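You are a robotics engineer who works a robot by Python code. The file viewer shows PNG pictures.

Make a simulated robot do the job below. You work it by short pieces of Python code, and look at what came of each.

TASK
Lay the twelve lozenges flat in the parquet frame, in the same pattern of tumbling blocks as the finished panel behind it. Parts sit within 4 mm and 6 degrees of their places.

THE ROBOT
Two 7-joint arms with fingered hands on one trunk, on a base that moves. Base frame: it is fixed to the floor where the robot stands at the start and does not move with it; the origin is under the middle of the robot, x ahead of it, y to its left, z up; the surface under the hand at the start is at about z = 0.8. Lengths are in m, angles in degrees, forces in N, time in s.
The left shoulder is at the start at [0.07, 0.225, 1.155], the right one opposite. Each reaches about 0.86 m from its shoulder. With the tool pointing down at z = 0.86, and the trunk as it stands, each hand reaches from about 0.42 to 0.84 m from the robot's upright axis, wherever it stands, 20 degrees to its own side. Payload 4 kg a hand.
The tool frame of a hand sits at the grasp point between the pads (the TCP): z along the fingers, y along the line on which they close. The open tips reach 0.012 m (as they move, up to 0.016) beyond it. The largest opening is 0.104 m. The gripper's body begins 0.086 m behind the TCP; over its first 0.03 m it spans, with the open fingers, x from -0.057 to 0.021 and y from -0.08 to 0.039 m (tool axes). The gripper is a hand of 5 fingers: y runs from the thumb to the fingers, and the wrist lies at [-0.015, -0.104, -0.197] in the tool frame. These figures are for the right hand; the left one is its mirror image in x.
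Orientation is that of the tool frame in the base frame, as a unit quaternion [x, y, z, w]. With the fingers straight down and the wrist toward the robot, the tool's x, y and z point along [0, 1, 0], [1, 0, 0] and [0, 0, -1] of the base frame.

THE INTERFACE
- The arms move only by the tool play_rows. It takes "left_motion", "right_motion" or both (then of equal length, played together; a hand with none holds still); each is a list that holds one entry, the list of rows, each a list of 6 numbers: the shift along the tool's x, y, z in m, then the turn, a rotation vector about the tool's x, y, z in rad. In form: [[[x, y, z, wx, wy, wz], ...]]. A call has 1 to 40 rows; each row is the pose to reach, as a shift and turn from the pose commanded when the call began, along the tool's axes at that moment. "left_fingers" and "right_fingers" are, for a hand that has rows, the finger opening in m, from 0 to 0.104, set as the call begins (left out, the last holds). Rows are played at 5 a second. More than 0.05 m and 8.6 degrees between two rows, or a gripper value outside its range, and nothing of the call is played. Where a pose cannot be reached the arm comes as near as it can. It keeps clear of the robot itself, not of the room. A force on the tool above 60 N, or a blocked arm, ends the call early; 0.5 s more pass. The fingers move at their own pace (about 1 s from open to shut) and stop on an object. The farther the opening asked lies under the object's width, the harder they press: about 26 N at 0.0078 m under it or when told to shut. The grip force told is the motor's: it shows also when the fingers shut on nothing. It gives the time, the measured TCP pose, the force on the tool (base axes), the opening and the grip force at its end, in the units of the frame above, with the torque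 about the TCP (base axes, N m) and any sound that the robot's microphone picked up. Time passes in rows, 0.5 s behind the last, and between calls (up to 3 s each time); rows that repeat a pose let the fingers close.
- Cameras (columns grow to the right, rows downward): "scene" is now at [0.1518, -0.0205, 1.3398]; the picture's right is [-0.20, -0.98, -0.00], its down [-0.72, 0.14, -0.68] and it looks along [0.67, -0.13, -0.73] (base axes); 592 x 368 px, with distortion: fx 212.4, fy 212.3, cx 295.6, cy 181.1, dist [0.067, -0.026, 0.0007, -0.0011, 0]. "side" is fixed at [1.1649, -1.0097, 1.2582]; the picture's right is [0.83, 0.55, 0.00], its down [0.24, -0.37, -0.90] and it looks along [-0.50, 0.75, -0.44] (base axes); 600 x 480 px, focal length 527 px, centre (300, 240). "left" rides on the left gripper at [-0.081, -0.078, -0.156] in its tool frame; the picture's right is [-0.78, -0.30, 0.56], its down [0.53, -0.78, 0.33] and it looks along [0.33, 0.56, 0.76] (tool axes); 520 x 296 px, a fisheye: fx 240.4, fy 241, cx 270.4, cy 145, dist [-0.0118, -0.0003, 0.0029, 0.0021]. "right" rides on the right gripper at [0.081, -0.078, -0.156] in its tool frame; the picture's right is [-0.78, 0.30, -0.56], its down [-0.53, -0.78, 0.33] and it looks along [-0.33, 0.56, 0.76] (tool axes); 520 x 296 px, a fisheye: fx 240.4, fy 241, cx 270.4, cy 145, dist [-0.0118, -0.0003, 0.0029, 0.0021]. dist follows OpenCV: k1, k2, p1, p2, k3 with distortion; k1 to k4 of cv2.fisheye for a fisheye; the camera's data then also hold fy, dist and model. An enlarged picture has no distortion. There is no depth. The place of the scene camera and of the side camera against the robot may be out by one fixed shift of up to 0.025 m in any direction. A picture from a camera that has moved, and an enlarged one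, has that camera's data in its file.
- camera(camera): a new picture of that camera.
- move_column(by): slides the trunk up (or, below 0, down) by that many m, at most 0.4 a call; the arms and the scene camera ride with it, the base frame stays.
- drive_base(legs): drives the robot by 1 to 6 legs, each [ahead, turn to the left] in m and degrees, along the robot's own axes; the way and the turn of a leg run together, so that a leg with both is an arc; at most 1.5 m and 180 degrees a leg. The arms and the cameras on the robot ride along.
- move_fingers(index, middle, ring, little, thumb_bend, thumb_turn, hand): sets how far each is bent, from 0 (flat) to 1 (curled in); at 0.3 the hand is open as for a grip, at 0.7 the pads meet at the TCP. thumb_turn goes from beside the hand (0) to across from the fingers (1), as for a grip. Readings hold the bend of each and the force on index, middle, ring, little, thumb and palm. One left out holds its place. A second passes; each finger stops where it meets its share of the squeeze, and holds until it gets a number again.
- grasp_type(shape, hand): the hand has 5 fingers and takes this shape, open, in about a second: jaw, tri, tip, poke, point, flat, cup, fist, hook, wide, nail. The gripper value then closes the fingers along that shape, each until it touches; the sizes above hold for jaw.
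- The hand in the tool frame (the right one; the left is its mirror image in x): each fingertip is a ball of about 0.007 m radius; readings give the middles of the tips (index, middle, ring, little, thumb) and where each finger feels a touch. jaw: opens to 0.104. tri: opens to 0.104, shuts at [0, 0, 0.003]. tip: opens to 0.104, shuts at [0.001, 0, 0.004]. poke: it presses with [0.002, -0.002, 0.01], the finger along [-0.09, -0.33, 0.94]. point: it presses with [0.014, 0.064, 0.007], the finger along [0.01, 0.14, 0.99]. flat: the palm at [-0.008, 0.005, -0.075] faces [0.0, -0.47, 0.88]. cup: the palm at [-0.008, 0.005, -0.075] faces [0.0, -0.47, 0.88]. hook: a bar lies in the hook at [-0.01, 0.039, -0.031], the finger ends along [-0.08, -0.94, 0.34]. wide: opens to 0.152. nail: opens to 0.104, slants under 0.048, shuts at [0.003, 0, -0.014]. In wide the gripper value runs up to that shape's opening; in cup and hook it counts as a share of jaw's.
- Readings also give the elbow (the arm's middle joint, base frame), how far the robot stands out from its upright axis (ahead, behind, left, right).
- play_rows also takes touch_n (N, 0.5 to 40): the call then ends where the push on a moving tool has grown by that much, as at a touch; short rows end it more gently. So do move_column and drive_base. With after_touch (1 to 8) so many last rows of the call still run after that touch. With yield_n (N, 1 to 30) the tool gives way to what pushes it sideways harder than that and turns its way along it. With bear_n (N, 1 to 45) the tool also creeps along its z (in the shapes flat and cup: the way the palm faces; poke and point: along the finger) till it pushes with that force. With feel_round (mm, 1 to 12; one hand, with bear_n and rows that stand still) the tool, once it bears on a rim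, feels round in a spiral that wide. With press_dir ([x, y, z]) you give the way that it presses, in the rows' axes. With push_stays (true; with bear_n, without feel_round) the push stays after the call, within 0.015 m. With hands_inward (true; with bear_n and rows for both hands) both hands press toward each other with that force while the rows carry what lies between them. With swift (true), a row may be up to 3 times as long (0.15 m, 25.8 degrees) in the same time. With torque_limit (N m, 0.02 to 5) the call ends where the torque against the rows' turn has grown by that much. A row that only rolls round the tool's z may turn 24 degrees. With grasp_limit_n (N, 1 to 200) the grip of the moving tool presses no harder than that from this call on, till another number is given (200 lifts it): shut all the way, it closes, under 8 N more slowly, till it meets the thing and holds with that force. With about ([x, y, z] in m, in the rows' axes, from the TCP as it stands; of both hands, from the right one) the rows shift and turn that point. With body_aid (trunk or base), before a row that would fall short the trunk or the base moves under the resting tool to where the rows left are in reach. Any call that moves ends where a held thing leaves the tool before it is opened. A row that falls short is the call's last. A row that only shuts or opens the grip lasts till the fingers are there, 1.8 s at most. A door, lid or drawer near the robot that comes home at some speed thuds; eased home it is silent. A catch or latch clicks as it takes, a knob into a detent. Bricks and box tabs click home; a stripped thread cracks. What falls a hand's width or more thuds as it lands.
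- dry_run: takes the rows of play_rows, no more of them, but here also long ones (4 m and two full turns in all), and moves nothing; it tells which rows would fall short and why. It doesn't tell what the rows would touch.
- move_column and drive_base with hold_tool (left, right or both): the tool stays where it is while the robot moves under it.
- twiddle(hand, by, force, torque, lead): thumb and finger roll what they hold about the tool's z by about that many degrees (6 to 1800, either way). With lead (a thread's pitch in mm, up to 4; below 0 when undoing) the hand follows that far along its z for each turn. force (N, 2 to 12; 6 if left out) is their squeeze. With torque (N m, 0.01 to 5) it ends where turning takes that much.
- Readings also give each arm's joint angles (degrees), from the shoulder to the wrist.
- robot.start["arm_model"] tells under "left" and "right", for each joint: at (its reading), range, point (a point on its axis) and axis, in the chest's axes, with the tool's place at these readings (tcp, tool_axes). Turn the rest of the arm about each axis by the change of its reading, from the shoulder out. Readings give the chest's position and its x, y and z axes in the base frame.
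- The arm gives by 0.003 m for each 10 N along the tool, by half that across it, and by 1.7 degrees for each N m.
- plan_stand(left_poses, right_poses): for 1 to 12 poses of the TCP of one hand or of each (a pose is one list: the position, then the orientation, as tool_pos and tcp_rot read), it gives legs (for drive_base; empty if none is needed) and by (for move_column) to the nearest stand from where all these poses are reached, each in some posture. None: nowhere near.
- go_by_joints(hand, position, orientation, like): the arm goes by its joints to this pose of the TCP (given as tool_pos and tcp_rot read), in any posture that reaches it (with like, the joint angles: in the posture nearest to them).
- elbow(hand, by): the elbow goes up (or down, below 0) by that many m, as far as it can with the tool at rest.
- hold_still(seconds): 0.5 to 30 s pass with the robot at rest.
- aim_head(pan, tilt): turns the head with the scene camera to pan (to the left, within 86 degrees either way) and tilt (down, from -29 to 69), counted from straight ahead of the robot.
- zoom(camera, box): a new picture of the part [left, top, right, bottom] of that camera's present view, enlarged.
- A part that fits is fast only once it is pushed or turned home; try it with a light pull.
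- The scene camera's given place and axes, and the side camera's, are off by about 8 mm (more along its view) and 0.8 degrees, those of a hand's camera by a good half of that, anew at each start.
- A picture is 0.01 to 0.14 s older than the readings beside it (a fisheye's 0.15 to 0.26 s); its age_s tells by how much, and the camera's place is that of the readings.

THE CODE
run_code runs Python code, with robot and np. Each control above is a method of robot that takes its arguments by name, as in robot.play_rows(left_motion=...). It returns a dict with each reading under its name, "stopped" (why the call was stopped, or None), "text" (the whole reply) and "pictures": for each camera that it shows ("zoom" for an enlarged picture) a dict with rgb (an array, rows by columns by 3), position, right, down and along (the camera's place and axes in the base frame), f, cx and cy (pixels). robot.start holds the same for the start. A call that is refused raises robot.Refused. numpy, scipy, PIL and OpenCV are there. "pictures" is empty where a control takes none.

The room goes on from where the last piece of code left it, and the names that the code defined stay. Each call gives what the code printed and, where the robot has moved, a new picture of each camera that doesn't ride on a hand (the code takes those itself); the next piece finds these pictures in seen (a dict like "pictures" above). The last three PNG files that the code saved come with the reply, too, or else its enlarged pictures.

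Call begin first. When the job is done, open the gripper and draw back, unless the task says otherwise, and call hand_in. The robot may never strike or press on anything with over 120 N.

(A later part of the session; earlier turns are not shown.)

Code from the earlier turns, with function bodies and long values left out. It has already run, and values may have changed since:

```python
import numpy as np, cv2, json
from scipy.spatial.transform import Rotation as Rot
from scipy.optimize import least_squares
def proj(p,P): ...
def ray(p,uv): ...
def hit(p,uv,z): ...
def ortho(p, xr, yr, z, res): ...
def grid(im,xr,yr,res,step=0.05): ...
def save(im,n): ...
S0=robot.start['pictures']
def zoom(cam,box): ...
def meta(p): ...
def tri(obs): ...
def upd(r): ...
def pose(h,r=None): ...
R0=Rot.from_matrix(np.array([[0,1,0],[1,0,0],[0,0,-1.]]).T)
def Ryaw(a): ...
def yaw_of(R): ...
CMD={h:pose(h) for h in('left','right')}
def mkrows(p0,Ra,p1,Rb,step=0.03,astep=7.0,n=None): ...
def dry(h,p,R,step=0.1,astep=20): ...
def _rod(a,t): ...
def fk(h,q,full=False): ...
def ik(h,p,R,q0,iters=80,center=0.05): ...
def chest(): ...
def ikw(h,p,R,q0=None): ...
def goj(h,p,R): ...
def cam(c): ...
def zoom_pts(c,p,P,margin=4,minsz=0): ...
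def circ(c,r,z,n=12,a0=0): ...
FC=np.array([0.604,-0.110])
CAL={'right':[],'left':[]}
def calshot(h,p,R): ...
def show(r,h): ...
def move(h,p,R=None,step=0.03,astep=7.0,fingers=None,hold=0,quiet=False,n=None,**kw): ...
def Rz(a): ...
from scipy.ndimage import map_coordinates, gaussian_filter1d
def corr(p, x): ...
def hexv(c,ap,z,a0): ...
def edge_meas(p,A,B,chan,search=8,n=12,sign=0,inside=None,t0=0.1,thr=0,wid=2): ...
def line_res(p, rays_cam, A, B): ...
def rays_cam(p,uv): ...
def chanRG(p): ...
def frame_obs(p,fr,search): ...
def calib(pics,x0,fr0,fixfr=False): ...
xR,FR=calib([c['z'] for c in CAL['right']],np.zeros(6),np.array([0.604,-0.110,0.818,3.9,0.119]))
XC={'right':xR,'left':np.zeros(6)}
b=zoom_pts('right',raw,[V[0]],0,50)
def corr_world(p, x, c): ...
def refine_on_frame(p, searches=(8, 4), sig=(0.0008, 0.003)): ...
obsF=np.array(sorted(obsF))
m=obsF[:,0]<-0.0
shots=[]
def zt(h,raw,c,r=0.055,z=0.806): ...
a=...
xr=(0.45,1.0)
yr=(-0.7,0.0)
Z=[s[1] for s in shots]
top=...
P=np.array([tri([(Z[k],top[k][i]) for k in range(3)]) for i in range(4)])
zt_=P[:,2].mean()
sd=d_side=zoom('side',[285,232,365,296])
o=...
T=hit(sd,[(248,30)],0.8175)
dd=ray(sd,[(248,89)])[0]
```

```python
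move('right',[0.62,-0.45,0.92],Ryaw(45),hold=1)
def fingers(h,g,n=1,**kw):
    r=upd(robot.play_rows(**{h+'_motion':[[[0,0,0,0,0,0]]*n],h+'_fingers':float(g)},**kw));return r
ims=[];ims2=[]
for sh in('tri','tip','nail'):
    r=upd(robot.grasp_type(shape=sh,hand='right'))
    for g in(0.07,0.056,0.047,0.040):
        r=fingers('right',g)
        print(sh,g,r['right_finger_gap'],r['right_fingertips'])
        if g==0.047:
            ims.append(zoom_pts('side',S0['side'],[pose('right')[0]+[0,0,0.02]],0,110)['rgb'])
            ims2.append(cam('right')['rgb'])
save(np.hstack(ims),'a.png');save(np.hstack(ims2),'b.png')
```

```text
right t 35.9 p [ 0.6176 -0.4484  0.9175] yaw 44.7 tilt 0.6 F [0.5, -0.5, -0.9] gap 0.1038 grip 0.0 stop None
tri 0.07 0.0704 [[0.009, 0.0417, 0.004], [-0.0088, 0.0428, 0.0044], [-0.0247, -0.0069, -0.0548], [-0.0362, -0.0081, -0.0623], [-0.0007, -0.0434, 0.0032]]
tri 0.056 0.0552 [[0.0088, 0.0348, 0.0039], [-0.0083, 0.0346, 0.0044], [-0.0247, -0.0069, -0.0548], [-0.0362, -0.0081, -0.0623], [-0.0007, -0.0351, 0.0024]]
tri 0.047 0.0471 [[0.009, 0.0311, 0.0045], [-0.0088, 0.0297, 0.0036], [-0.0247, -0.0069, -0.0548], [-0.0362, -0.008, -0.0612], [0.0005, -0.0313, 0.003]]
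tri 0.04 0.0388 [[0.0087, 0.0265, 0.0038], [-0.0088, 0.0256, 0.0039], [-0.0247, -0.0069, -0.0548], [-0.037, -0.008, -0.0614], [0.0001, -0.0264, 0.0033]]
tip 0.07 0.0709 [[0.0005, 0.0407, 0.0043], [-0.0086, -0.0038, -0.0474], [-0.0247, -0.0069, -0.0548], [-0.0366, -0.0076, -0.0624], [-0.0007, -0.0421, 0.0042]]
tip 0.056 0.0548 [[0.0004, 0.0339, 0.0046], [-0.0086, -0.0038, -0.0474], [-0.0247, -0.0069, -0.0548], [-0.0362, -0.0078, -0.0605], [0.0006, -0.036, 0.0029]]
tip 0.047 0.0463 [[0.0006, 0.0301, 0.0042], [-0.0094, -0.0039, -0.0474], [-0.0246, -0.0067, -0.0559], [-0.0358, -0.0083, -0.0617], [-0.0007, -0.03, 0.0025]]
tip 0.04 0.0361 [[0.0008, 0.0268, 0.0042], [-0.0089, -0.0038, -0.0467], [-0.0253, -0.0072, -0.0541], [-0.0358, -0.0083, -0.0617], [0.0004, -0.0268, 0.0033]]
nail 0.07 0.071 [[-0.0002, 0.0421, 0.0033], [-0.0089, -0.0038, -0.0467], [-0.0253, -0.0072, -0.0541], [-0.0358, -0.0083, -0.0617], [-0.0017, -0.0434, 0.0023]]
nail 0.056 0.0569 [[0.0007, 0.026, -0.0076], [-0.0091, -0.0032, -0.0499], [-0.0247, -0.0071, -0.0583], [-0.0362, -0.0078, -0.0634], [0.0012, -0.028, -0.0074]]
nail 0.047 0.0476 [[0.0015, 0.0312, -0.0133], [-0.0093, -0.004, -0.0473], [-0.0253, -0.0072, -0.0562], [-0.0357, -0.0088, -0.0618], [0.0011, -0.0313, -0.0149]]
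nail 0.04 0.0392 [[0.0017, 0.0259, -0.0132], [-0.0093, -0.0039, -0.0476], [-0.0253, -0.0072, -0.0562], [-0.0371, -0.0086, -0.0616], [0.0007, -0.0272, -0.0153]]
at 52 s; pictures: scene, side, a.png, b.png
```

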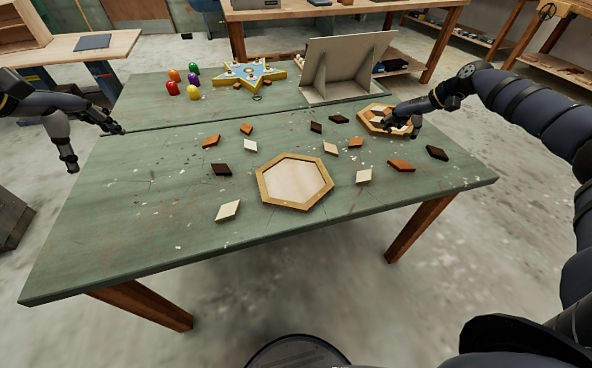

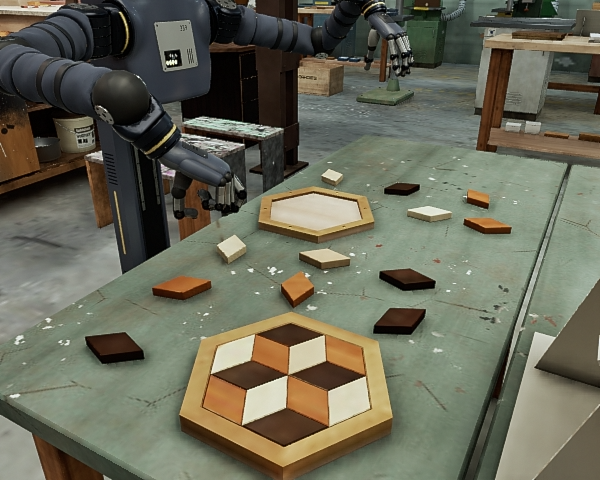

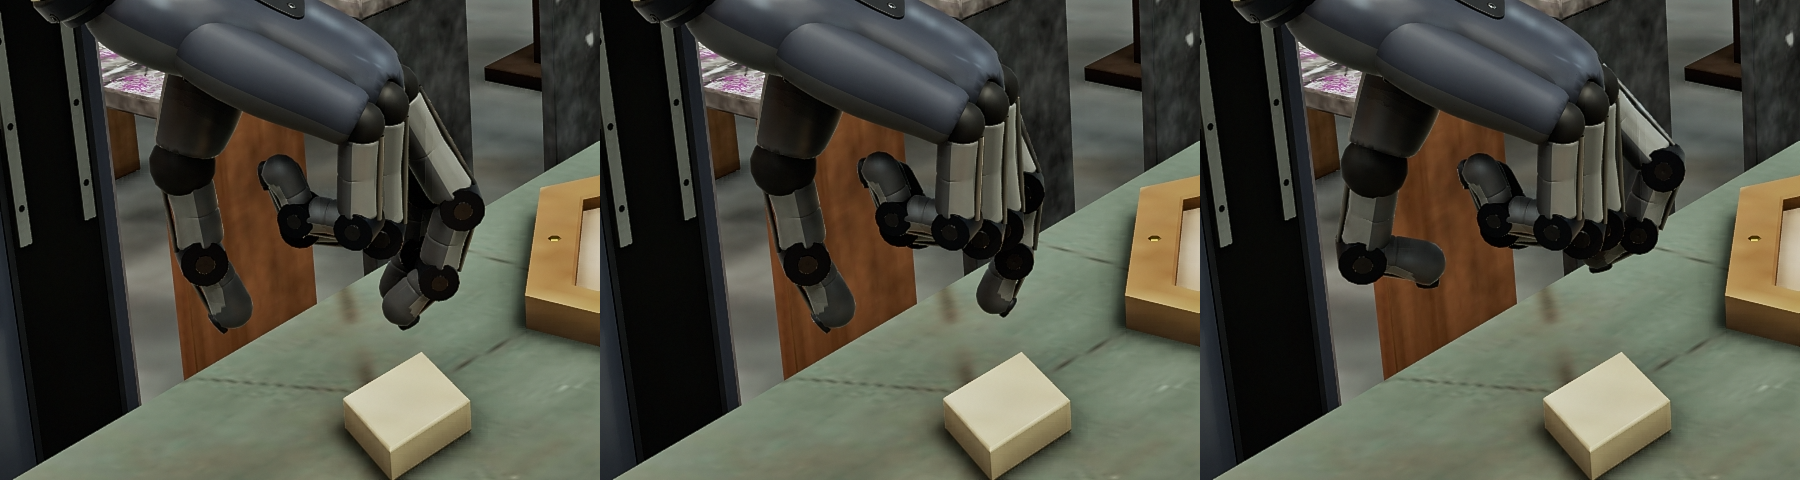

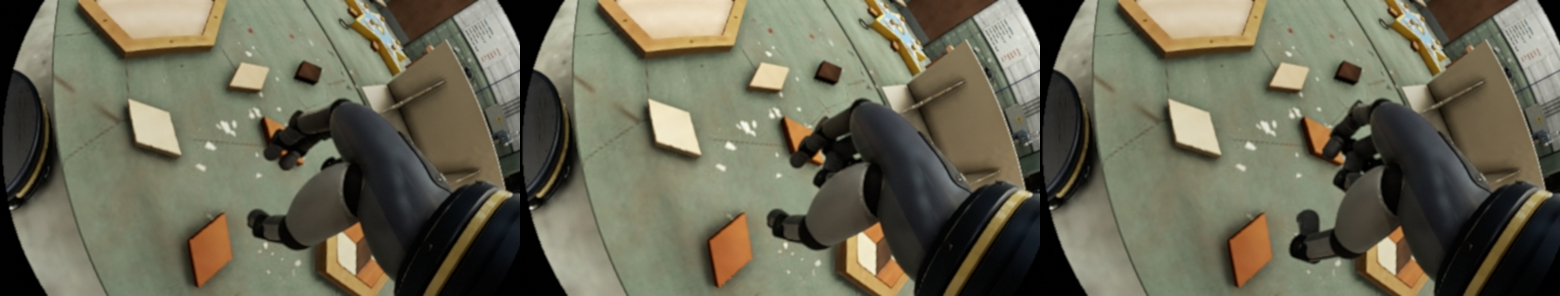

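```python
upd(robot.grasp_type(shape='tri',hand='right'));fingers('right',0.07)
for i in range(3):
    r=upd(robot.hold_still(seconds=0.5));show(r,'right')
def move(h,p,R=None,step=0.03,astep=7.0,fingers=None,hold=0,quiet=False,n=None,base=None,**kw):
    p0,Ra=base or pose(h)
    p=np.asarray(p,float)
    if R is None:R=CMD[h][1]
    rows=mkrows(p0,Ra,p,R,step,astep,n);rows+= [rows[-1]]*hold
    a={h+'_motion':[rows]}
    if fingers is not None:a[h+'_fingers']=float(fingers)
    r=upd(robot.play_rows(**a,**kw))
    short=[l for l in r['text'].split('\n') if 'short' in l]
    CMD[h]=(p,R)
    if short: print('SHORT',short)
    if not quiet: show(r,h)
    return r
move('right',[0.58,-0.5,0.98],Ryaw(20),hold=2)
upd(robot.grasp_type(shape='tri',hand='left'));fingers('left',0.07)
for a_,z,o,tl in((0,0.96,(-0.03,0.10),(0,0)),(-45,0.93,(-0.05,0.10),(0,0)),(-85,0.94,(0.03,0.07),(0,0)),(-60,0.98,(-0.1,0.08),(0,0)),(-30,0.98,(-0.08,0.13),(-15,0)),(0,0.98,(0.0,0.03),(12,-15)),(25,0.93,(-0.04,0.10),(0,0)),(0,0.93,(0.02,0.12),(0,20)),(-15,0.90,(-0.02,0.11),(0,0))):
    R=Rz(a_)*Rot.from_euler('xy',tl,degrees=True)*R0
    pp=np.r_[FC,z]+Rz(a_).apply([o[0],o[1],0]);print('want',pp)
    calshot('left',pp,R)
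xL,FRL=calib([c['z'] for c in CAL['left']],np.zeros(6),FR)
```

```text
right t 54.7 p [ 0.6179 -0.4485  0.9172] yaw 44.6 tilt 0.6 F [0.2, -0.1, -0.1] gap 0.0677 grip 0.0 stop None
right t 55.2 p [ 0.6179 -0.4484  0.9172] yaw 44.6 tilt 0.6 F [0.6, -0.9, 0.2] gap 0.0677 grip 0.1 stop None
right t 55.8 p [ 0.6179 -0.4485  0.9172] yaw 44.6 tilt 0.6 F [-0.4, 0.9, -0.9] gap 0.0677 grip 0.1 stop None
right t 57.1 p [ 0.5818 -0.5006  0.9806] yaw 20.2 tilt 0.3 F [-0.7, -0.4, 0.2] gap 0.0677 grip 0.0 stop None
want [ 0.574 -0.01   0.96 ]
left t 63.0 p [ 0.5734 -0.0103  0.9586] yaw -0.3 tilt 0.1 F [-0.4, -0.2, -0.1] gap 0.0707 grip 0.0 stop None
want [ 0.6394 -0.0039  0.93  ]
left t 65.0 p [ 0.6417 -0.0036  0.9317] yaw -44.8 tilt 0.2 F [0.7, -0.7, 0.4] gap 0.0707 grip 0.1 stop None
want [ 0.6763 -0.1338  0.94  ]
SHORT ['left hand out of reach, approached as far as the arm can: row 6 (row 6: the arm is stretched; short by 0.018 m and 5.0 degrees)']
left t 66.8 p [ 0.6691 -0.116   0.937 ] yaw -79.7 tilt 0.5 F [-0.4, 0.2, 0.9] gap 0.0707 grip 0.0 stop None
want [0.6233 0.0166 0.98  ]
left t 69.0 p [0.6252 0.0183 0.979 ] yaw -59.9 tilt 0.2 F [-0.6, 0.7, -0.3] gap 0.0707 grip 0.1 stop None
want [0.5997 0.0426 0.98  ]
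left t 70.7 p [0.598  0.0427 0.9803] yaw -29.9 tilt 15.1 F [0.3, 0.0, 0.5] gap 0.0707 grip 0.2 stop None
want [ 0.604 -0.08   0.98 ]
left t 73.0 p [ 0.6053 -0.0832  0.9809] yaw -0.3 tilt 19.3 F [-0.7, -0.2, -0.7] gap 0.0707 grip 0.1 stop None
want [ 0.5255 -0.0363  0.93  ]
left t 74.7 p [ 0.5237 -0.0329  0.9315] yaw 25.4 tilt 0.3 F [0.5, 0.5, 0.0] gap 0.0707 grip 0.1 stop None
want [0.624 0.01  0.93 ]
left t 76.6 p [0.6241 0.0074 0.929 ] yaw -0.6 tilt 20.3 F [0.7, 0.3, 0.1] gap 0.0707 grip 0.0 stop None
want [0.6132 0.0014 0.9   ]
left t 78.0 p [0.6146 0.0012 0.901 ] yaw -14.8 tilt 0.3 F [-0.1, -1.3, 0.8] gap 0.0707 grip 0.0 stop None
22 [-0.     -0.0032  0.0005 -0.0037 -0.0052  0.0047] [ 0.6048 -0.1086  0.8153  3.9601  0.1196] [0.61, 0.45, 2.12, 0.41, 0.32, 1.01, 1.4, 0.93, 1.18]
10 [ 0.0003 -0.0033  0.0005 -0.0038 -0.0062  0.0047] [ 0.6048 -0.1086  0.8154  3.9855  0.1195] [0.63, 0.47, 1.39, 0.42, 0.33, 1.01, 1.44, 0.94, 1.13]
5 [ 0.0005 -0.0032  0.0002 -0.0027 -0.0063  0.0067] [ 0.6045 -0.1086  0.8155  3.8387  0.1195] [0.62, 0.48, 1.59, 0.4, 0.36, 0.9, 1.33, 0.8, 1.13]
4 [ 0.0005 -0.0031  0.0001 -0.0026 -0.0063  0.0066] [ 0.6045 -0.1086  0.8155  3.8458  0.1195] [0.62, 0.49, 1.42, 0.39, 0.36, 0.8, 1.24, 0.74, 1.09]
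at 78 s; pictures: scene, side, 130_zoom.png, 133_zoom.png, 136_zoom.png
```

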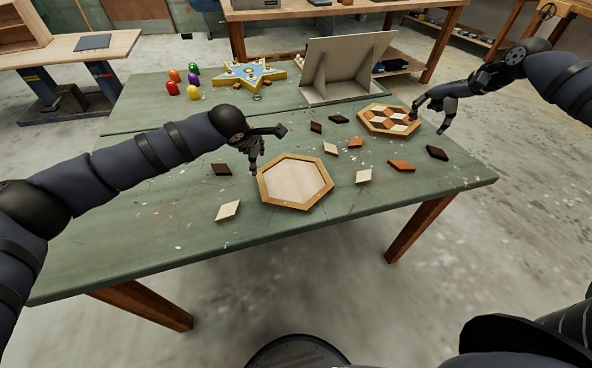

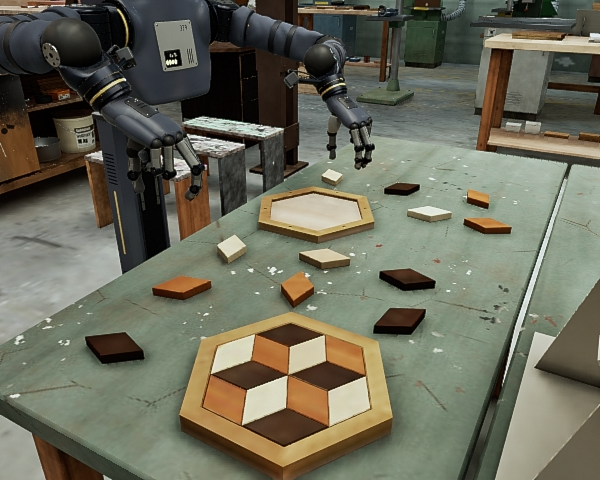

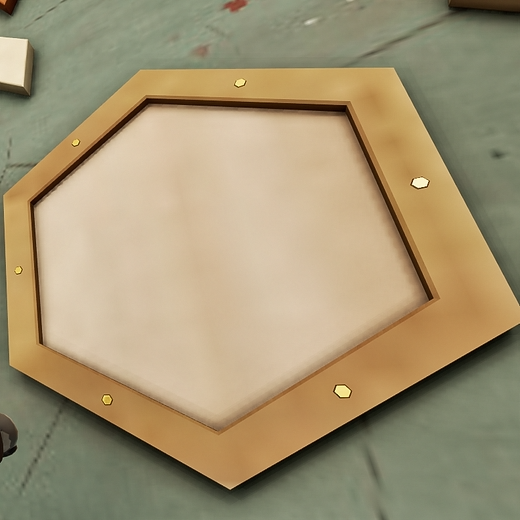

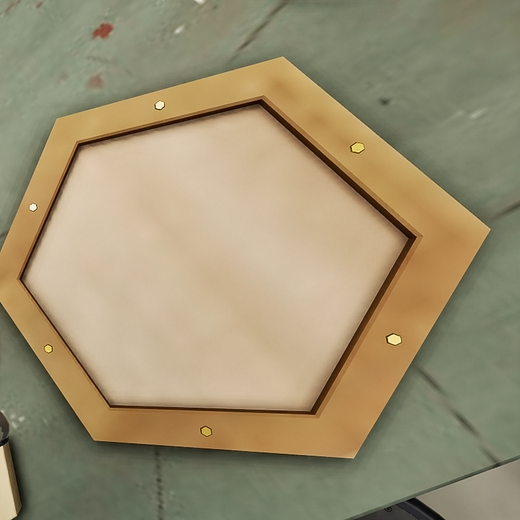

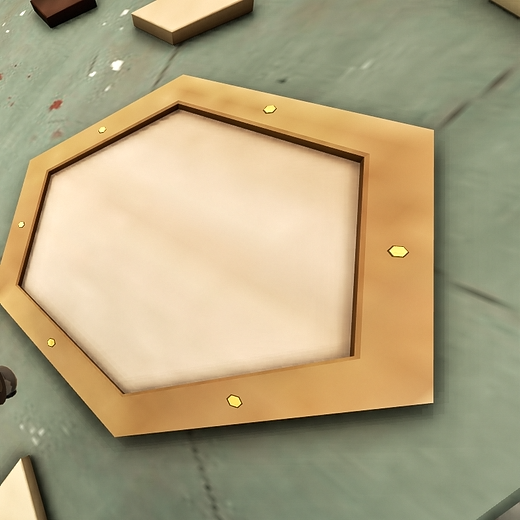

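```python
views=[]
for h,x0 in(('right',xR),('left',xL)):
    for c_ in CAL[h]:
        q,x,e=refine_on_frame(corr(c_['z'],x0),(14,6,4),(0.002,0.006));c_['q']=q
        views.append((h,c_,frame_obs(q,FR,4)))
def res(v):
    f=v[12:17];V=hexv(f[:2],f[4],f[2],f[3]);out=[v[0:3]/0.003,v[3:6]/0.005,v[6:9]/0.003,v[9:12]/0.005]
    for k,(h,c_,ob) in enumerate(views):
        d=v[17+6*k:23+6*k]
        q=corr_world(corr(c_['z'],v[:6] if h=='right' else v[6:12]),d,c_['pose'][0])
        out+= [line_res(q,rc,V[i],V[(i+1)%6])*1000/0.25 for i,rc in ob]+[d[:3]/0.0007,d[3:]/0.0025]
    return np.concatenate(out)
v0=np.r_[xR,xL,FR,np.zeros(6*len(views))];sc=np.full(len(v0),1e-3);sc[15]=0.3
s=least_squares(res,v0,x_scale=sc)
cov=np.linalg.inv(s.jac.T@s.jac);sd=np.sqrt(np.diag(cov))
print(s.x[:6],s.x[6:12],s.x[12:17]);print(sd[:17])
D=s.x[17:].reshape(-1,6)*1000;print(D.round(1));print(D.std(0))
xR,xL,FR=s.x[:6],s.x[6:12],s.x[12:17];XC={'right':xR,'left':xL}
```

```text
[-0.0013  0.0009  0.0001 -0.0046 -0.0023 -0.0035] [ 0.0014 -0.0016  0.002   0.0013 -0.0028  0.0009] [ 0.6035 -0.1099  0.8163  3.9416  0.1184]
[0.0007 0.0005 0.001  0.0016 0.0012 0.0019 0.0007 0.0005 0.001  0.0016 0.0013 0.0019 0.0003 0.0003 0.001  0.1338 0.0004]
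[[-0.7  0.8 -0.1 -0.7  1.9 -1.7]
 [-0.4 -0.  -0.2 -1.5  1.6  1. ]
 [ 0.1  0.8  0.5  2.2  1.2  0. ]
 [ 0.5  0.6  0.   0.  -0.8  0.8]
 [ 0.9 -0.4  0.1 -0.1 -1.  -0.7]
 [ 0.5 -0.6  1.2  1.  -2.  -1. ]
 [-0.1 -0.2 -0.5 -0.3  0.4 -0.1]
 [-0.1  0.8 -0.4  0.1  0.9 -0.1]
 [ 0.5  0.8 -0.1  2.  -0.4  2. ]
 [ 0.1 -0.4 -0.1  0.8  0.5 -0. ]
 [ 0.4 -0.1 -0.5 -0.8 -1.  -1. ]
 [-1.1  0.  -0.4 -0.1  1.6 -0.2]
 [ 1.  -0.6  0.1 -1.6 -0.4 -0.5]
 [-1.  -2.3  0.1 -2.   1.5 -0.6]
 [ 0.5 -0.1  0.5 -0.2 -1.6  0.5]
 [ 0.3  0.4 -0.2  1.6  0.1 -0.6]
 [-0.4  1.7 -0.1  3.1  0.8  1.1]
 [ 0.5 -1.2 -0.7 -1.5 -1.3  1.3]
 [-0.6 -0.9  1.1 -1.3  0.6 -0.4]
 [-0.8  0.9 -0.2  0.7 -0.1  0.5]]
[0.597  0.8664 0.483  1.3698 1.1302 0.8742]
at 78 s; pictures: none, as the robot has not moved
```

```python
obsF=[]
for h,c_,ob in views:
    q,x,e=refine_on_frame(corr(c_['z'],XC[h]),(14,6,4),(0.002,0.006));c_['q']=q
    Vf=hexv(FR[:2],0.0955,0.809,FR[3]);f=q['rgb'].astype(float)
    for i in range(6):
        A,B=Vf[i],Vf[(i+1)%6];nrm=(A+B)[:2]/2-FR[:2];nrm/=np.linalg.norm(nrm)
        uv=edge_meas(q,A,B,f[...,2],4,sign=-1,inside=np.r_[FR[:3]],thr=4)
        if len(uv)<5: continue
        H=hit(q,uv,0.809);ap=np.median((H[:,:2]-FR[:2])@nrm)
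        slope=(ap-(q['position'][:2]-FR[:2])@nrm)/(q['position'][2]-0.809)
        obsF.append((slope,ap))
obsF=np.array(sorted(obsF));m=(obsF[:,0]>0.2)&(obsF[:,1]>0.0947);print(np.polyfit(obsF[m,0],obsF[m,1]*1000,1),m.sum())
print((obsF[obsF[:,0]<0]*[1,1000]).round(2).tolist())
move('left',[0.52,0.17,0.90],Ryaw(0));move('left',[0.52,0.17,0.865],Ryaw(0),hold=3)
raw=cam('left');zz=zt('left',raw,[0.52,0.105],0.055)
save(raw['rgb'],'a.png');save(zz['rgb'],'b.png')
xr=(0.45,0.6);yr=(0.03,0.18)
save(grid(ortho(zz,xr,yr,0.814,0.00025),xr,yr,0.00025,0.02),'c.png')
```

```text
[-0.5755 95.7379] 71
[[-0.21, 94.6], [-0.2, 94.46], [-0.2, 94.73], [-0.19, 94.82], [-0.17, 94.49], [-0.16, 95.03], [-0.16, 94.61], [-0.15, 95.05], [-0.15, 94.99], [-0.14, 94.81], [-0.12, 94.96], [-0.08, 95.15], [-0.06, 95.48], [-0.05, 95.48], [-0.05, 94.17], [-0.04, 94.4], [-0.02, 95.53], [-0.02, 95.57], [-0.02, 95.4], [-0.01, 95.45], [-0.01, 95.73]]
left t 79.9 p [0.5187 0.1689 0.8989] yaw -0.2 tilt 0.5 F [0.3, -0.1, -0.7] gap 0.0707 grip 0.0 stop None
left t 81.0 p [0.5203 0.1711 0.8641] yaw 0.2 tilt 0.3 F [-0.2, -0.3, 0.7] gap 0.0707 grip 0.1 stop None
at 81 s; pictures: scene, side, a.png, b.png, c.png
```

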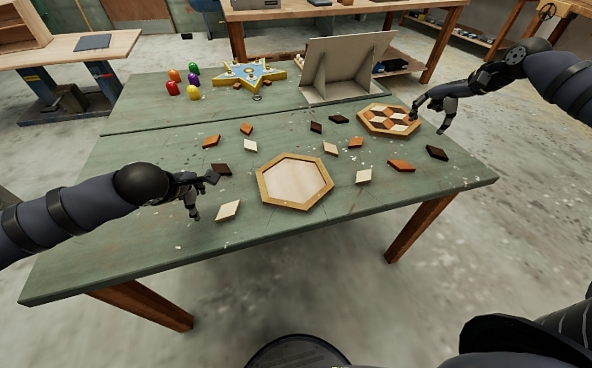

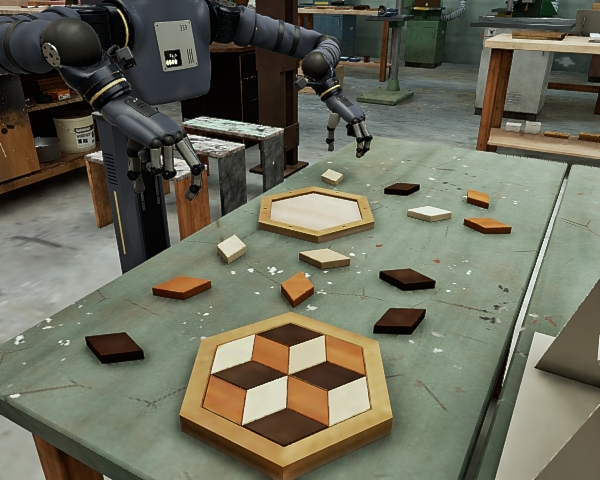

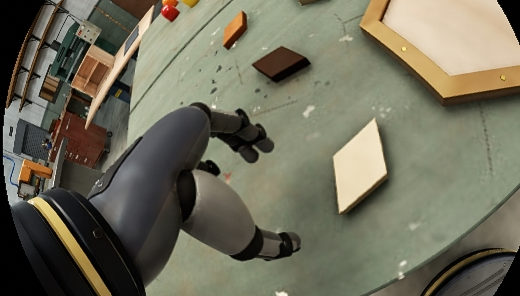

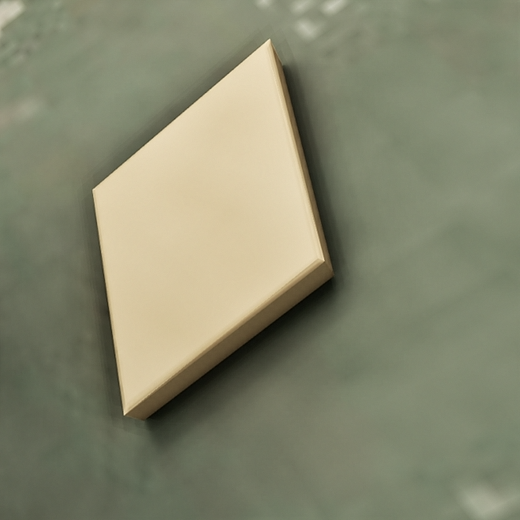

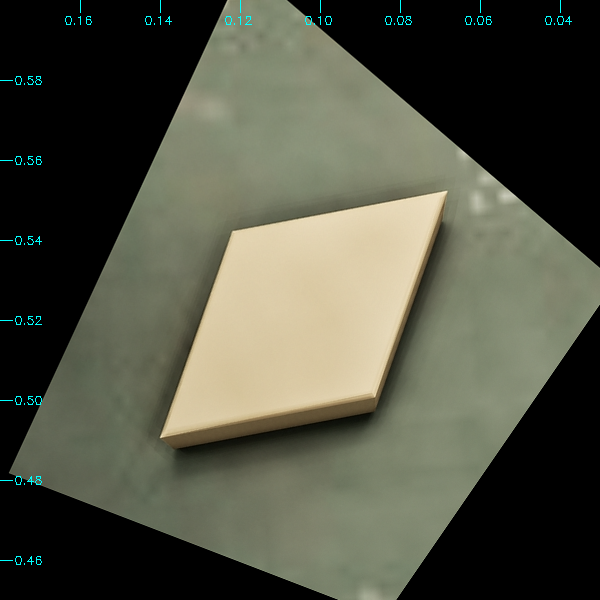

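```python
def rel(h,d=(0,0,0),dyaw=0,n=1,hold=0,fingers=None,quiet=False,rv=None,**kw):
    # shift in world axes, from the commanded pose
    p0,Ra=pose(h)
    dd=Ra.inv().apply(np.asarray(d,float));w=Ra.inv().apply(np.array([0,0,np.radians(dyaw)])+(0 if rv is None else np.asarray(rv)))
    n=max(n,int(np.ceil(np.linalg.norm(dd)/0.04)),int(np.ceil(np.degrees(np.linalg.norm(w))/7)))
    rows=[[float(v) for v in np.r_[dd*k/n,w*k/n]] for k in range(1,n+1)];rows+=[rows[-1]]*hold
    a={h+'_motion':[rows]}
    if fingers is not None:a[h+'_fingers']=float(fingers)
    r=upd(robot.play_rows(**a,**kw))
    short=[l for l in r['text'].split('\n') if 'short' in l]
    if short: print('SHORT',short)
    if not quiet: show(r,h)
    return r
move('left',[0.53,0.22,0.864],Ryaw(0));move('left',[0.53,0.22,0.822],Ryaw(0),fingers=0.056,hold=2)
r=rel('left',[0,0,-0.016],n=16,touch_n=2.5)
print(r['text'])
rel('left',[0,0,0.05],n=3)
move('right',[0.55,-0.42,0.93],Ryaw(0));move('right',[0.55,-0.425,0.86],Ryaw(0),fingers=0.056)
save(cam('right')['rgb'],'a.png')
```

```text
left t 81.9 p [0.5299 0.2192 0.8644] yaw 0.2 tilt 0.4 F [-0.5, 0.4, -0.5] gap 0.0707 grip 0.1 stop None
left t 83.1 p [0.5305 0.2188 0.8212] yaw -0.3 tilt 0.1 F [-1.0, 0.3, 0.1] gap 0.0534 grip 0.1 stop None
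left t 86.2 p [0.529  0.2208 0.812 ] yaw -0.3 tilt 0.1 F [0.5, 0.0, 0.7] gap 0.0557 grip 0.1 stop stopped in row 13 (left hand): the force on the tool changed by as much as was asked; the commanded pose now lies on the row's line, as far along as the tool got
time_s: 86.2
left_tool_pos: [0.529, 0.2208, 0.812]
left_tcp_rot: [0.709, 0.705, 0.0, 0.001]
left_wrist_force: [0.5, 0.0, 0.7]
left_torque: [0.0, 0.01, 0.0]
left_finger_gap: 0.0557
left_grip_force: 0.1
left_shape: tri
left_bend: [0.49, 0.49, 0.95, 0.96, 0.49, 1.0]
left_finger forces: [0.4, 0.0, 0.0, 0.0, 0.1, 0.0]
left_fingertips: [[-0.0082, 0.035, 0.0041], [0.0071, 0.0347, 0.0032], [0.0249, -0.0072, -0.0548], [0.0371, -0.0085, -0.0619], [0.0004, -0.0355, 0.0026]]
left_touch: [[-0.0133, 0.037, 0.0128], -, -, -, -]
left_joint angles: [60.1, 55.8, -80.8, 113.7, 34.2, -64.8, 67.8]
left_elbow: [0.2469, 0.4868, 1.058]
right_tool_pos: [0.5811, -0.5002, 0.98]
right_tcp_rot: [0.572, 0.82, -0.001, 0.002]
right_wrist_force: [1.6, -0.2, -0.6]
right_torque: [0.02, 0.0, 0.01]
right_finger_gap: 0.0677
right_grip_force: 0.0
right_shape: tri
right_bend: [0.43, 0.43, 0.95, 0.96, 0.44, 0.99]
right_finger forces: [0.0, 0.1, 0.1, 0.0, 0.0, 0.0]
right_fingertips: [[0.0086, 0.0419, 0.0043], [-0.0085, 0.0426, 0.0041], [-0.0246, -0.0069, -0.0553], [-0.036, -0.0078, -0.0617], [-0.0007, -0.0433, 0.0035]]
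right_joint angles: [88.3, 74.3, -83.5, 75.9, 101.2, -59.6, -21.9]
right_elbow: [0.177, -0.5376, 1.1544]
left joints allow a turn about the tool's z of: [210.0, -120.0]
trunk travel left (down, up): [-0.65, 0.29]
robot x, y, heading: [0.0022, 0.0042, -0.0]
stands out: [0.654, 0.27, 0.557, 0.603]
chest position: [0.0004, -0.0003, 1.1541]
chest axes: [[1.0, 0.0, 0.0], [0.0, 1.0, 0.0001], [0.0, -0.0001, 1.0]]
head pan, tilt: [-11.3, 47.2]
stopped in row 13 (left hand): the force on the tool changed by as much as was asked; the commanded pose now lies on the row's line, as far along as the tool got
left t 87.2 p [0.5297 0.2211 0.8617] yaw -0.3 tilt 0.1 F [0.5, 0.0, -0.3] gap 0.0557 grip 0.0 stop None
right t 88.4 p [ 0.5507 -0.4193  0.9313] yaw 0.2 tilt 0.4 F [0.0, 0.1, 0.2] gap 0.0677 grip 0.0 stop None
right t 89.6 p [ 0.5465 -0.4255  0.8595] yaw -0.4 tilt 0.3 F [-0.2, 0.1, -0.6] gap 0.0548 grip 0.1 stop None
at 90 s; pictures: scene, side, a.png
```

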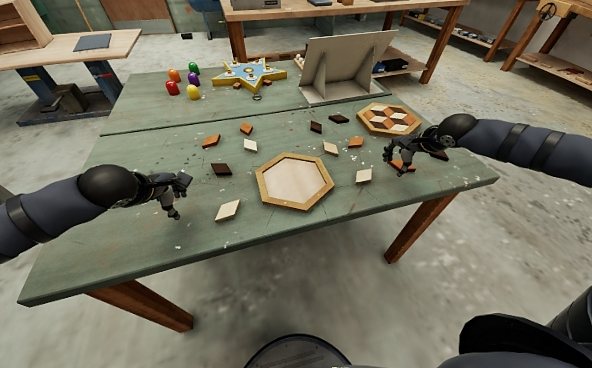

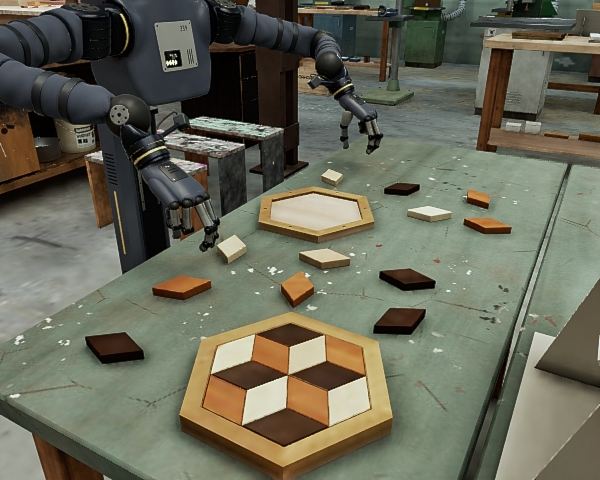

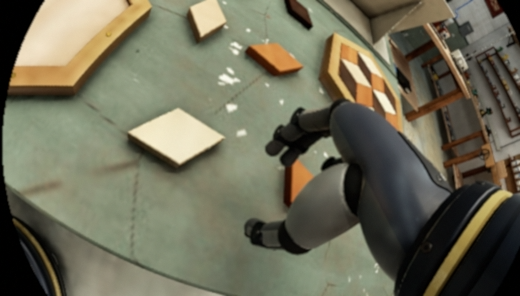

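```python
TZ=0.7995;FL=0.8093;TH=0.015;LW=0.0473;CH=0.001;WALL=0.09565
def lozR(L): return Rot.from_rotvec([L[4],L[5],0])*Rz(L[3]) if len(L)>4 else Rz(L[3])
def lozV(L,h,inset=0,w=None):
    # L=(x,y,z of the top face,phi[,rx,ry]); h = depth under the top
    w=(w or LW)-2*inset;a=w/np.cos(np.pi/6)
    V=np.array([[w,0,-h],[0,a/2,-h],[-w,0,-h],[0,-a/2,-h]])
    return lozR(L).apply(V)+np.asarray(L[:3])
def loz_edges(p,L,bottom=True):
    out=[];V=lozV(L,CH);c=V.mean(0);up=lozR(L).apply([0,0,1])
    for i in range(4):
        A,B=V[i],V[(i+1)%4];t=(B-A)/np.linalg.norm(B-A);n=np.cross(t,up)
        v=p['position']-(A+B)/2;ang=np.degrees(np.arctan2(v@n,v@up))
        if ang<2:
            out.append((i,'sil',CH if ang>-45 else 0,0 if ang>-45 else CH))
        else:
            out.append((i,'top',CH*0.6,CH*0.4))
            if bottom and ang>10: out.append((i,'bot',TH-CH,0))
    return out
def samp(img,uv):
    return np.stack([map_coordinates(img[...,k],[uv[:,1],uv[:,0]],order=1,mode='nearest') for k in range(3)],1)
def loz_obs(p,L,smm,bottom=True,n=14,skip=()):
    f=p.setdefault('_f',np.sqrt(p['rgb'].astype(float))*16)
    c=np.asarray(L[:3]);pxmm=np.linalg.norm(proj(p,c)[0]-proj(p,c+0.001*p['right'])[0])
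    g=np.vstack([lozV(L,0,ins)[[0,1,2,3]] for ins in(0.006,0.012,0.018)]+[(lozV(L,0,ins)+np.roll(lozV(L,0,ins),1,0))/2 for ins in(0.006,0.012,0.018)])
    col=p.get('col');col=np.median(samp(f,proj(p,g)),0) if col is None else col
    obs=[]
    for i,kind,h,ins in loz_edges(p,L,bottom):
        if (i,kind) in skip: continue
        V=lozV(L,h,ins);A,B=V[i],V[(i+1)%4]
        s=max(2.0,smm*pxmm)
        if kind!='sil':
            Vb=lozV(L,TH-CH);Vt=lozV(L,CH);ub=proj(p,[Vb[i],Vb[(i+1)%4]]);ut=proj(p,(Vt[i]+Vt[(i+1)%4])/2)[0]
            e=ub[1]-ub[0];sep=abs(e[0]*(ut-ub[0])[1]-e[1]*(ut-ub[0])[0])/np.linalg.norm(e)
            if kind=='bot' and sep<1.5*s: continue
            if kind=='top': s=min(s,max(2.0,sep*0.7))
        uv=edge_meas(p,A,B,f,s,n=n,inside=c,thr=2.0,t0=0.08,wid=2)
        if len(uv)==0: continue
        # the top face next to the edge must have the piece's colour (else a finger is in front)
        d=ray(p,uv);t=(B-A)/np.linalg.norm(B-A)
        w0=p['position']-A;b=d@t;tt=((w0@t)-b*(d@w0))/(1-b*b)/np.linalg.norm(B-A)
        Vi=lozV(L,0,0.002+smm/1000*0.7);Pi=Vi[i]+np.clip(tt,0,1)[:,None]*(Vi[(i+1)%4]-Vi[i])
        ci=samp(f,proj(p,Pi));ok=(np.linalg.norm(ci-col,axis=1)<0.16*np.linalg.norm(col))&(np.linalg.norm(ci/ci.sum(1,keepdims=True)-col/col.sum(),axis=1)<0.025)
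        if ok.sum()>=2: obs.append((i,kind,h,ins,uv[ok],rays_cam(p,uv[ok])))
    return obs
def fit_loz(pics,L0,free=(0,1,3),searches=(4,2,1,0.8),prior=None,bottom=True,fitw=False,skip=()):
    L=np.zeros(7);L[:len(L0)]=L0;L[6]=LW;free=list(free)+([6] if fitw else []);sc=np.array([1e-3,1e-3,1e-3,1,.02,.02,1e-3]);Lp=L.copy()
    for smm in searches:
        O=[loz_obs(p,L[:6],smm,bottom,skip=skip) for p in pics]
        def res(v):
            M=L.copy();M[free]=v;out=[]
            for p,ob in zip(pics,O):
                for i,kind,h,ins,uv,rc in ob:
                    V=lozV(M[:6],h,ins,M[6]);out.append(line_res(p,rc,V[i],V[(i+1)%4])*1000*(1 if kind=='sil' else 0.6))
            if prior: out.append(np.array([(M[k]-Lp[k])/s_*0.3 for k,s_ in prior.items()]))
            return np.concatenate(out)
        s=least_squares(res,L[free],loss='cauchy',f_scale=max(0.15,smm*0.2),x_scale=sc[free]);L[free]=s.x
    info=[]
    for k,(p,ob) in enumerate(zip(pics,O)):
        for i,kind,h,ins,uv,rc in ob:
            V=lozV(L[:6],h,ins,L[6]);e=line_res(p,rc,V[i],V[(i+1)%4])*1000
            info.append('%d:%d%s n%d %.2f'%(k,i,kind[0],(np.abs(e)<0.5).sum(),np.median(e)))
    fit_loz.O=O;fit_loz.info=' | '.join(info);fit_loz.w=L[6]
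    return L[:6]
def draw(p,Ls,obs=None,scale=1,col=(0,255,255),im=None):
    if im is None: im=cv2.resize(p['rgb'],None,fx=scale,fy=scale,interpolation=cv2.INTER_CUBIC)
    def P(u): return tuple(int(round(((v+0.5)*scale-0.5)*16)) for v in u)
    for L in Ls:
        uv=proj(p,lozV(L,CH))
        for u in uv: cv2.circle(im,P(u),2*16,col,1,cv2.LINE_AA,4)
        for i in range(4):
            a_,b_=uv[i],uv[(i+1)%4]
            cv2.line(im,P(a_),P(a_+(b_-a_)*.12),col,1,cv2.LINE_AA,4);cv2.line(im,P(b_),P(b_+(a_-b_)*.12),col,1,cv2.LINE_AA,4)
    for o in obs or []:
        for u in o[4]: cv2.circle(im,P(u),20,(255,0,0),-1,cv2.LINE_AA,4)
    return im
raw=cam('right');zz2=zt('right',raw,[0.565,-0.344])
L=fit_loz([zz2],[0.565,-0.344,TZ+TH,121.5],fitw=True);print(L,fit_loz.w,fit_loz.info);i1=draw(zz2,[L],fit_loz.O[0])
L=fit_loz([zz],[0.521,0.104,TZ+TH,130],fitw=True);print(L,fit_loz.w,fit_loz.info);i2=draw(zz,[L],fit_loz.O[0])
save(np.hstack([i1,i2]),'a.png')
```

```text
[  0.5659  -0.3429   0.8145 121.7105   0.       0.    ] 0.048143186441330345 0:0t n14 -0.07 | 0:0b n14 0.03 | 0:1t n14 0.01 | 0:2s n14 -0.01 | 0:3s n14 0.01
[  0.5216   0.104    0.8145 130.5761   0.       0.    ] 0.04785296247421253 0:0t n14 0.02 | 0:0b n14 0.02 | 0:1t n14 -0.03 | 0:2s n14 0.01 | 0:3s n14 -0.01
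at 90 s; pictures: a.png
```

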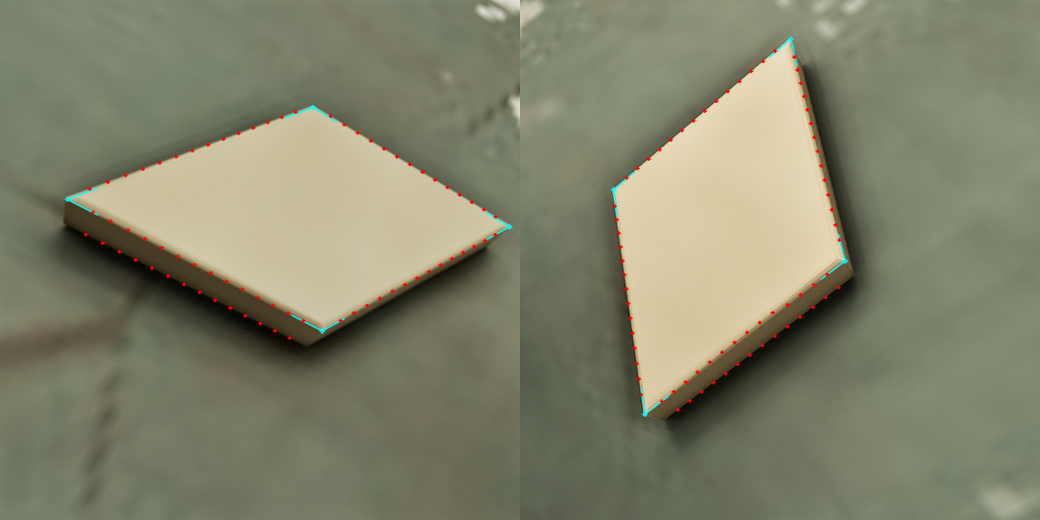

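```python
def loz_edges(p,L,bottom=True):
    out=[];V=lozV(L,CH);up=lozR(L).apply([0,0,1])
    for i in range(4):
        A,B=V[i],V[(i+1)%4];t=(B-A)/np.linalg.norm(B-A);n=np.cross(t,up)
        v=p['position']-(A+B)/2;ang=np.degrees(np.arctan2(v@n,v@up))
        if ang<2: out.append((i,'sil',CH if ang>-45 else 0,0 if ang>-45 else CH))
        else:
            out.append((i,'top',CH,0))
            if bottom and ang>10: out.append((i,'bot',TH-CH,0))
    return out
LW=0.0475
L1=fit_loz([zz2],[0.565,-0.344,TZ+TH,121.5],fitw=True);print(L1,fit_loz.w,fit_loz.info)
def wrap(a,m=360): return (a+m/2)%m-m/2
def look(h,L,m=2):
    raw=corr(cam(h),XC[h]);look.raw=raw
    z=corr(zoom_pts(h,raw,np.vstack([lozV(L,0),lozV(L,TH)]),m+6),XC[h]);return z
def intool(h,L):
    p,R=pose(h);M=(R.inv()*lozR(L)).as_matrix()
    return R.inv().apply(L[:3]-p),wrap(L[3]-yaw_of(R),180)
h='right';ya=wrap(L1[3]+60,180)
move(h,[L1[0],L1[1],0.86],Ryaw(ya),fingers=0.068,hold=2)
z=look(h,L1);L=fit_loz([z],L1,fitw=True);print(L,fit_loz.w,fit_loz.info,intool(h,L));i1=draw(z,[L],fit_loz.O[0])
p,R=pose(h)
rel(h,[L[0]-p[0],L[1]-p[1],0.828-p[2]],wrap(L[3]+60-yaw_of(R),180),n=3,hold=2)
z=look(h,L);L=fit_loz([z],L,fitw=True);print(L,fit_loz.w,fit_loz.info,intool(h,L));i2=draw(z,[L],fit_loz.O[0])
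save(np.hstack([i1,i2]),'a.png');save(look.raw['rgb'],'b.png')
```

```text
[  0.566   -0.3428   0.8145 121.7771   0.       0.    ] 0.04778713614406209 0:0t n14 0.09 | 0:0b n14 -0.26 | 0:1t n14 0.03 | 0:2s n14 -0.02 | 0:3s n14 0.03
right t 90.8 p [ 0.5686 -0.3442  0.8597] yaw 1.6 tilt 0.3 F [-0.7, -0.2, -0.1] gap 0.0649 grip 0.1 stop None
[  0.5647  -0.3424   0.8145 121.5792   0.       0.    ] 0.047416716785897935 0:0t n14 0.14 | 0:0b n14 -0.11 | 0:1s n13 -0.03 | 0:2s n14 0.00 | 0:3t n14 0.03 (array([ 0.0018, -0.0037,  0.0452]), np.float64(-60.04166499195088))
right t 91.9 p [ 0.5651 -0.342   0.8284] yaw 1.6 tilt 0.3 F [0.0, -0.7, 0.2] gap 0.0649 grip 0.0 stop None
[  0.5653  -0.3439   0.8145 121.3044   0.       0.    ] 0.04771709158462069 0:0t n14 0.27 | 0:0b n14 -0.06 | 0:1s n11 -0.05 | 0:2s n14 0.04 | 0:3t n14 -0.08 (array([-0.0019,  0.0002,  0.0139]), np.float64(-60.31649864859082))
at 92 s; pictures: scene, side, a.png, b.png
```

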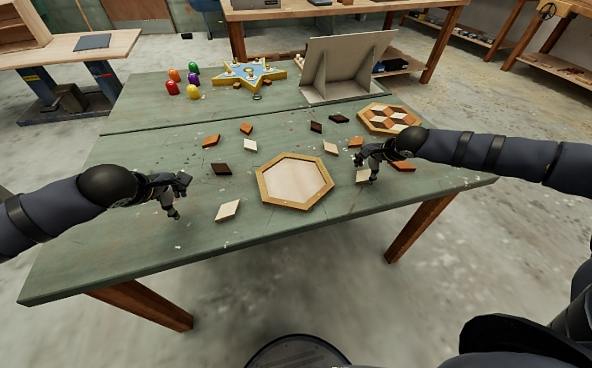

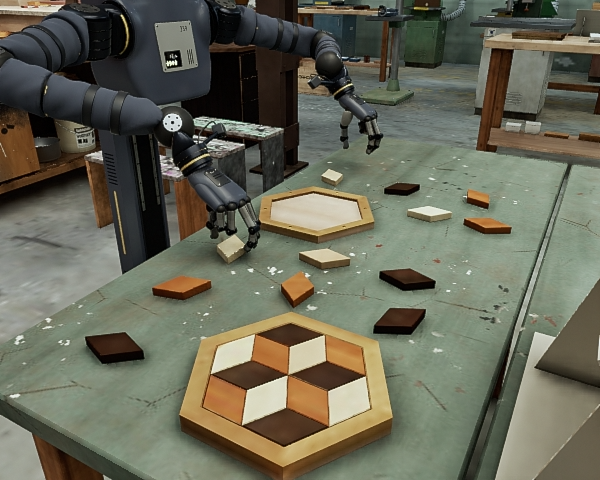

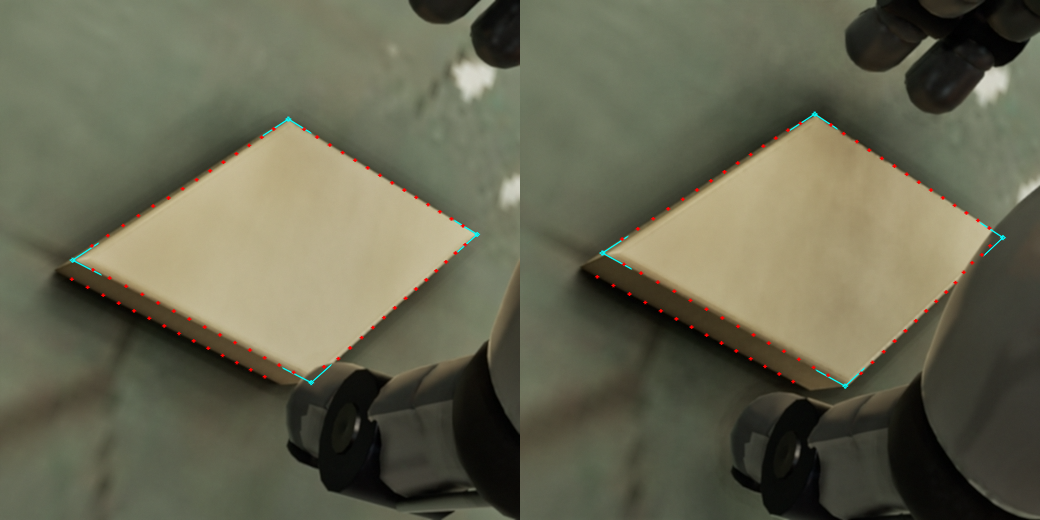

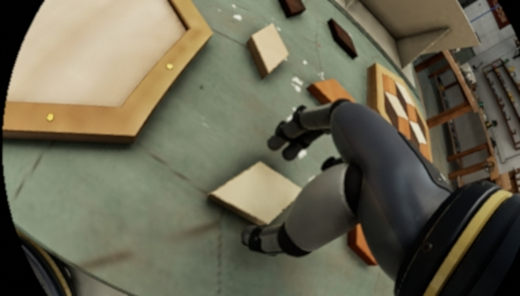

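```python
rel(h,Ryaw(ya).apply([-0.001,0,0.0118]),n=3,hold=2,fingers=0.058)
z=look(h,L);L=fit_loz([z],L,free=(0,1,2,3));print(L,fit_loz.info,intool(h,L));i1=draw(z,[L],fit_loz.O[0])
r=fingers(h,0.030,n=3,grasp_limit_n=8);show(r,h);print(r[h+'_fingertips'],r[h+'_finger forces'],r.get(h+'_touch'))
z=look(h,L);L=fit_loz([z],L,free=(0,1,2,3));print(L,fit_loz.info,intool(h,L));i2=draw(z,[L],fit_loz.O[0])
r=rel(h,[0,0,0.02],n=4,hold=2);print(r[h+'_fingertips'],r[h+'_finger forces'],r.get(h+'_touch'))
L[2]+=0.02
z=look(h,L);L=fit_loz([z],L,free=(0,1,2,3,4,5));print(L,fit_loz.info,intool(h,L));i3=draw(z,[L],fit_loz.O[0])
save(np.hstack([i1,i2,i3]),'a.png')
save(zoom_pts('side',S0['side'],[L[:3]+[-0.01,0.01,0.0]],0,100)['rgb'],'b.png')
```

```text
right t 93.0 p [ 0.5653 -0.3431  0.8165] yaw 1.6 tilt 0.3 F [0.5, -0.6, 0.4] gap 0.0567 grip 0.0 stop None
[  0.5642  -0.3433   0.8156 121.3966   0.       0.    ] 0:0t n14 0.22 | 0:0b n14 -0.11 | 0:1s n7 -0.16 | 0:2s n13 0.02 | 0:3t n14 -0.07 (array([-0.0002, -0.0011,  0.0009]), np.float64(-60.22431975857438))
right t 94.5 p [ 0.5653 -0.3431  0.8168] yaw 1.6 tilt 0.3 F [0.4, -0.4, -1.1] gap 0.0416 grip 8.3 stop None
[[0.0081, 0.0279, 0.0046], [-0.009, 0.0282, 0.0045], [-0.0241, -0.0071, -0.0633], [-0.0358, -0.0076, -0.0685], [0.001, -0.0293, 0.0028]] [4.1, 3.6, 0.0, 0.0, 7.7, 0.0] [[0.0088, 0.0231, 0.0044], [-0.0093, 0.0227, 0.004], None, None, [0.0, -0.0249, 0.0024]]
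[  0.565   -0.3434   0.8142 122.4174   0.       0.    ] 0:0t n13 0.23 | 0:0b n11 -0.15 | 0:1s n6 0.14 | 0:2s n13 -0.01 | 0:3t n14 -0.00 (array([-0.0003, -0.0003,  0.0026]), np.float64(-59.203511187751246))
right t 95.8 p [ 0.5653 -0.343   0.8365] yaw 1.6 tilt 0.3 F [-0.5, -0.7, 0.2] gap 0.0416 grip 8.0 stop None
[[0.009, 0.0274, 0.0038], [-0.009, 0.0282, 0.0045], [-0.0248, -0.0035, -0.0662], [-0.0368, -0.0062, -0.0708], [0.001, -0.0293, 0.0028]] [4.2, 3.5, 0.0, 0.0, 7.7, 0.0] [[0.0088, 0.0226, 0.0036], [-0.0086, 0.0236, 0.003], None, None, [-0.0007, -0.0244, 0.0022]]
[  0.5603  -0.3371   0.8461 127.8241   0.1205   0.2035] 0:0t n12 -0.01 | 0:0b n11 0.18 | 0:1s n10 -0.08 | 0:2s n13 -0.01 | 0:3t n9 -0.05 (array([ 0.0061, -0.0049, -0.0096]), np.float64(-53.796824029372914))
at 96 s; pictures: scene, side, a.png, b.png
```

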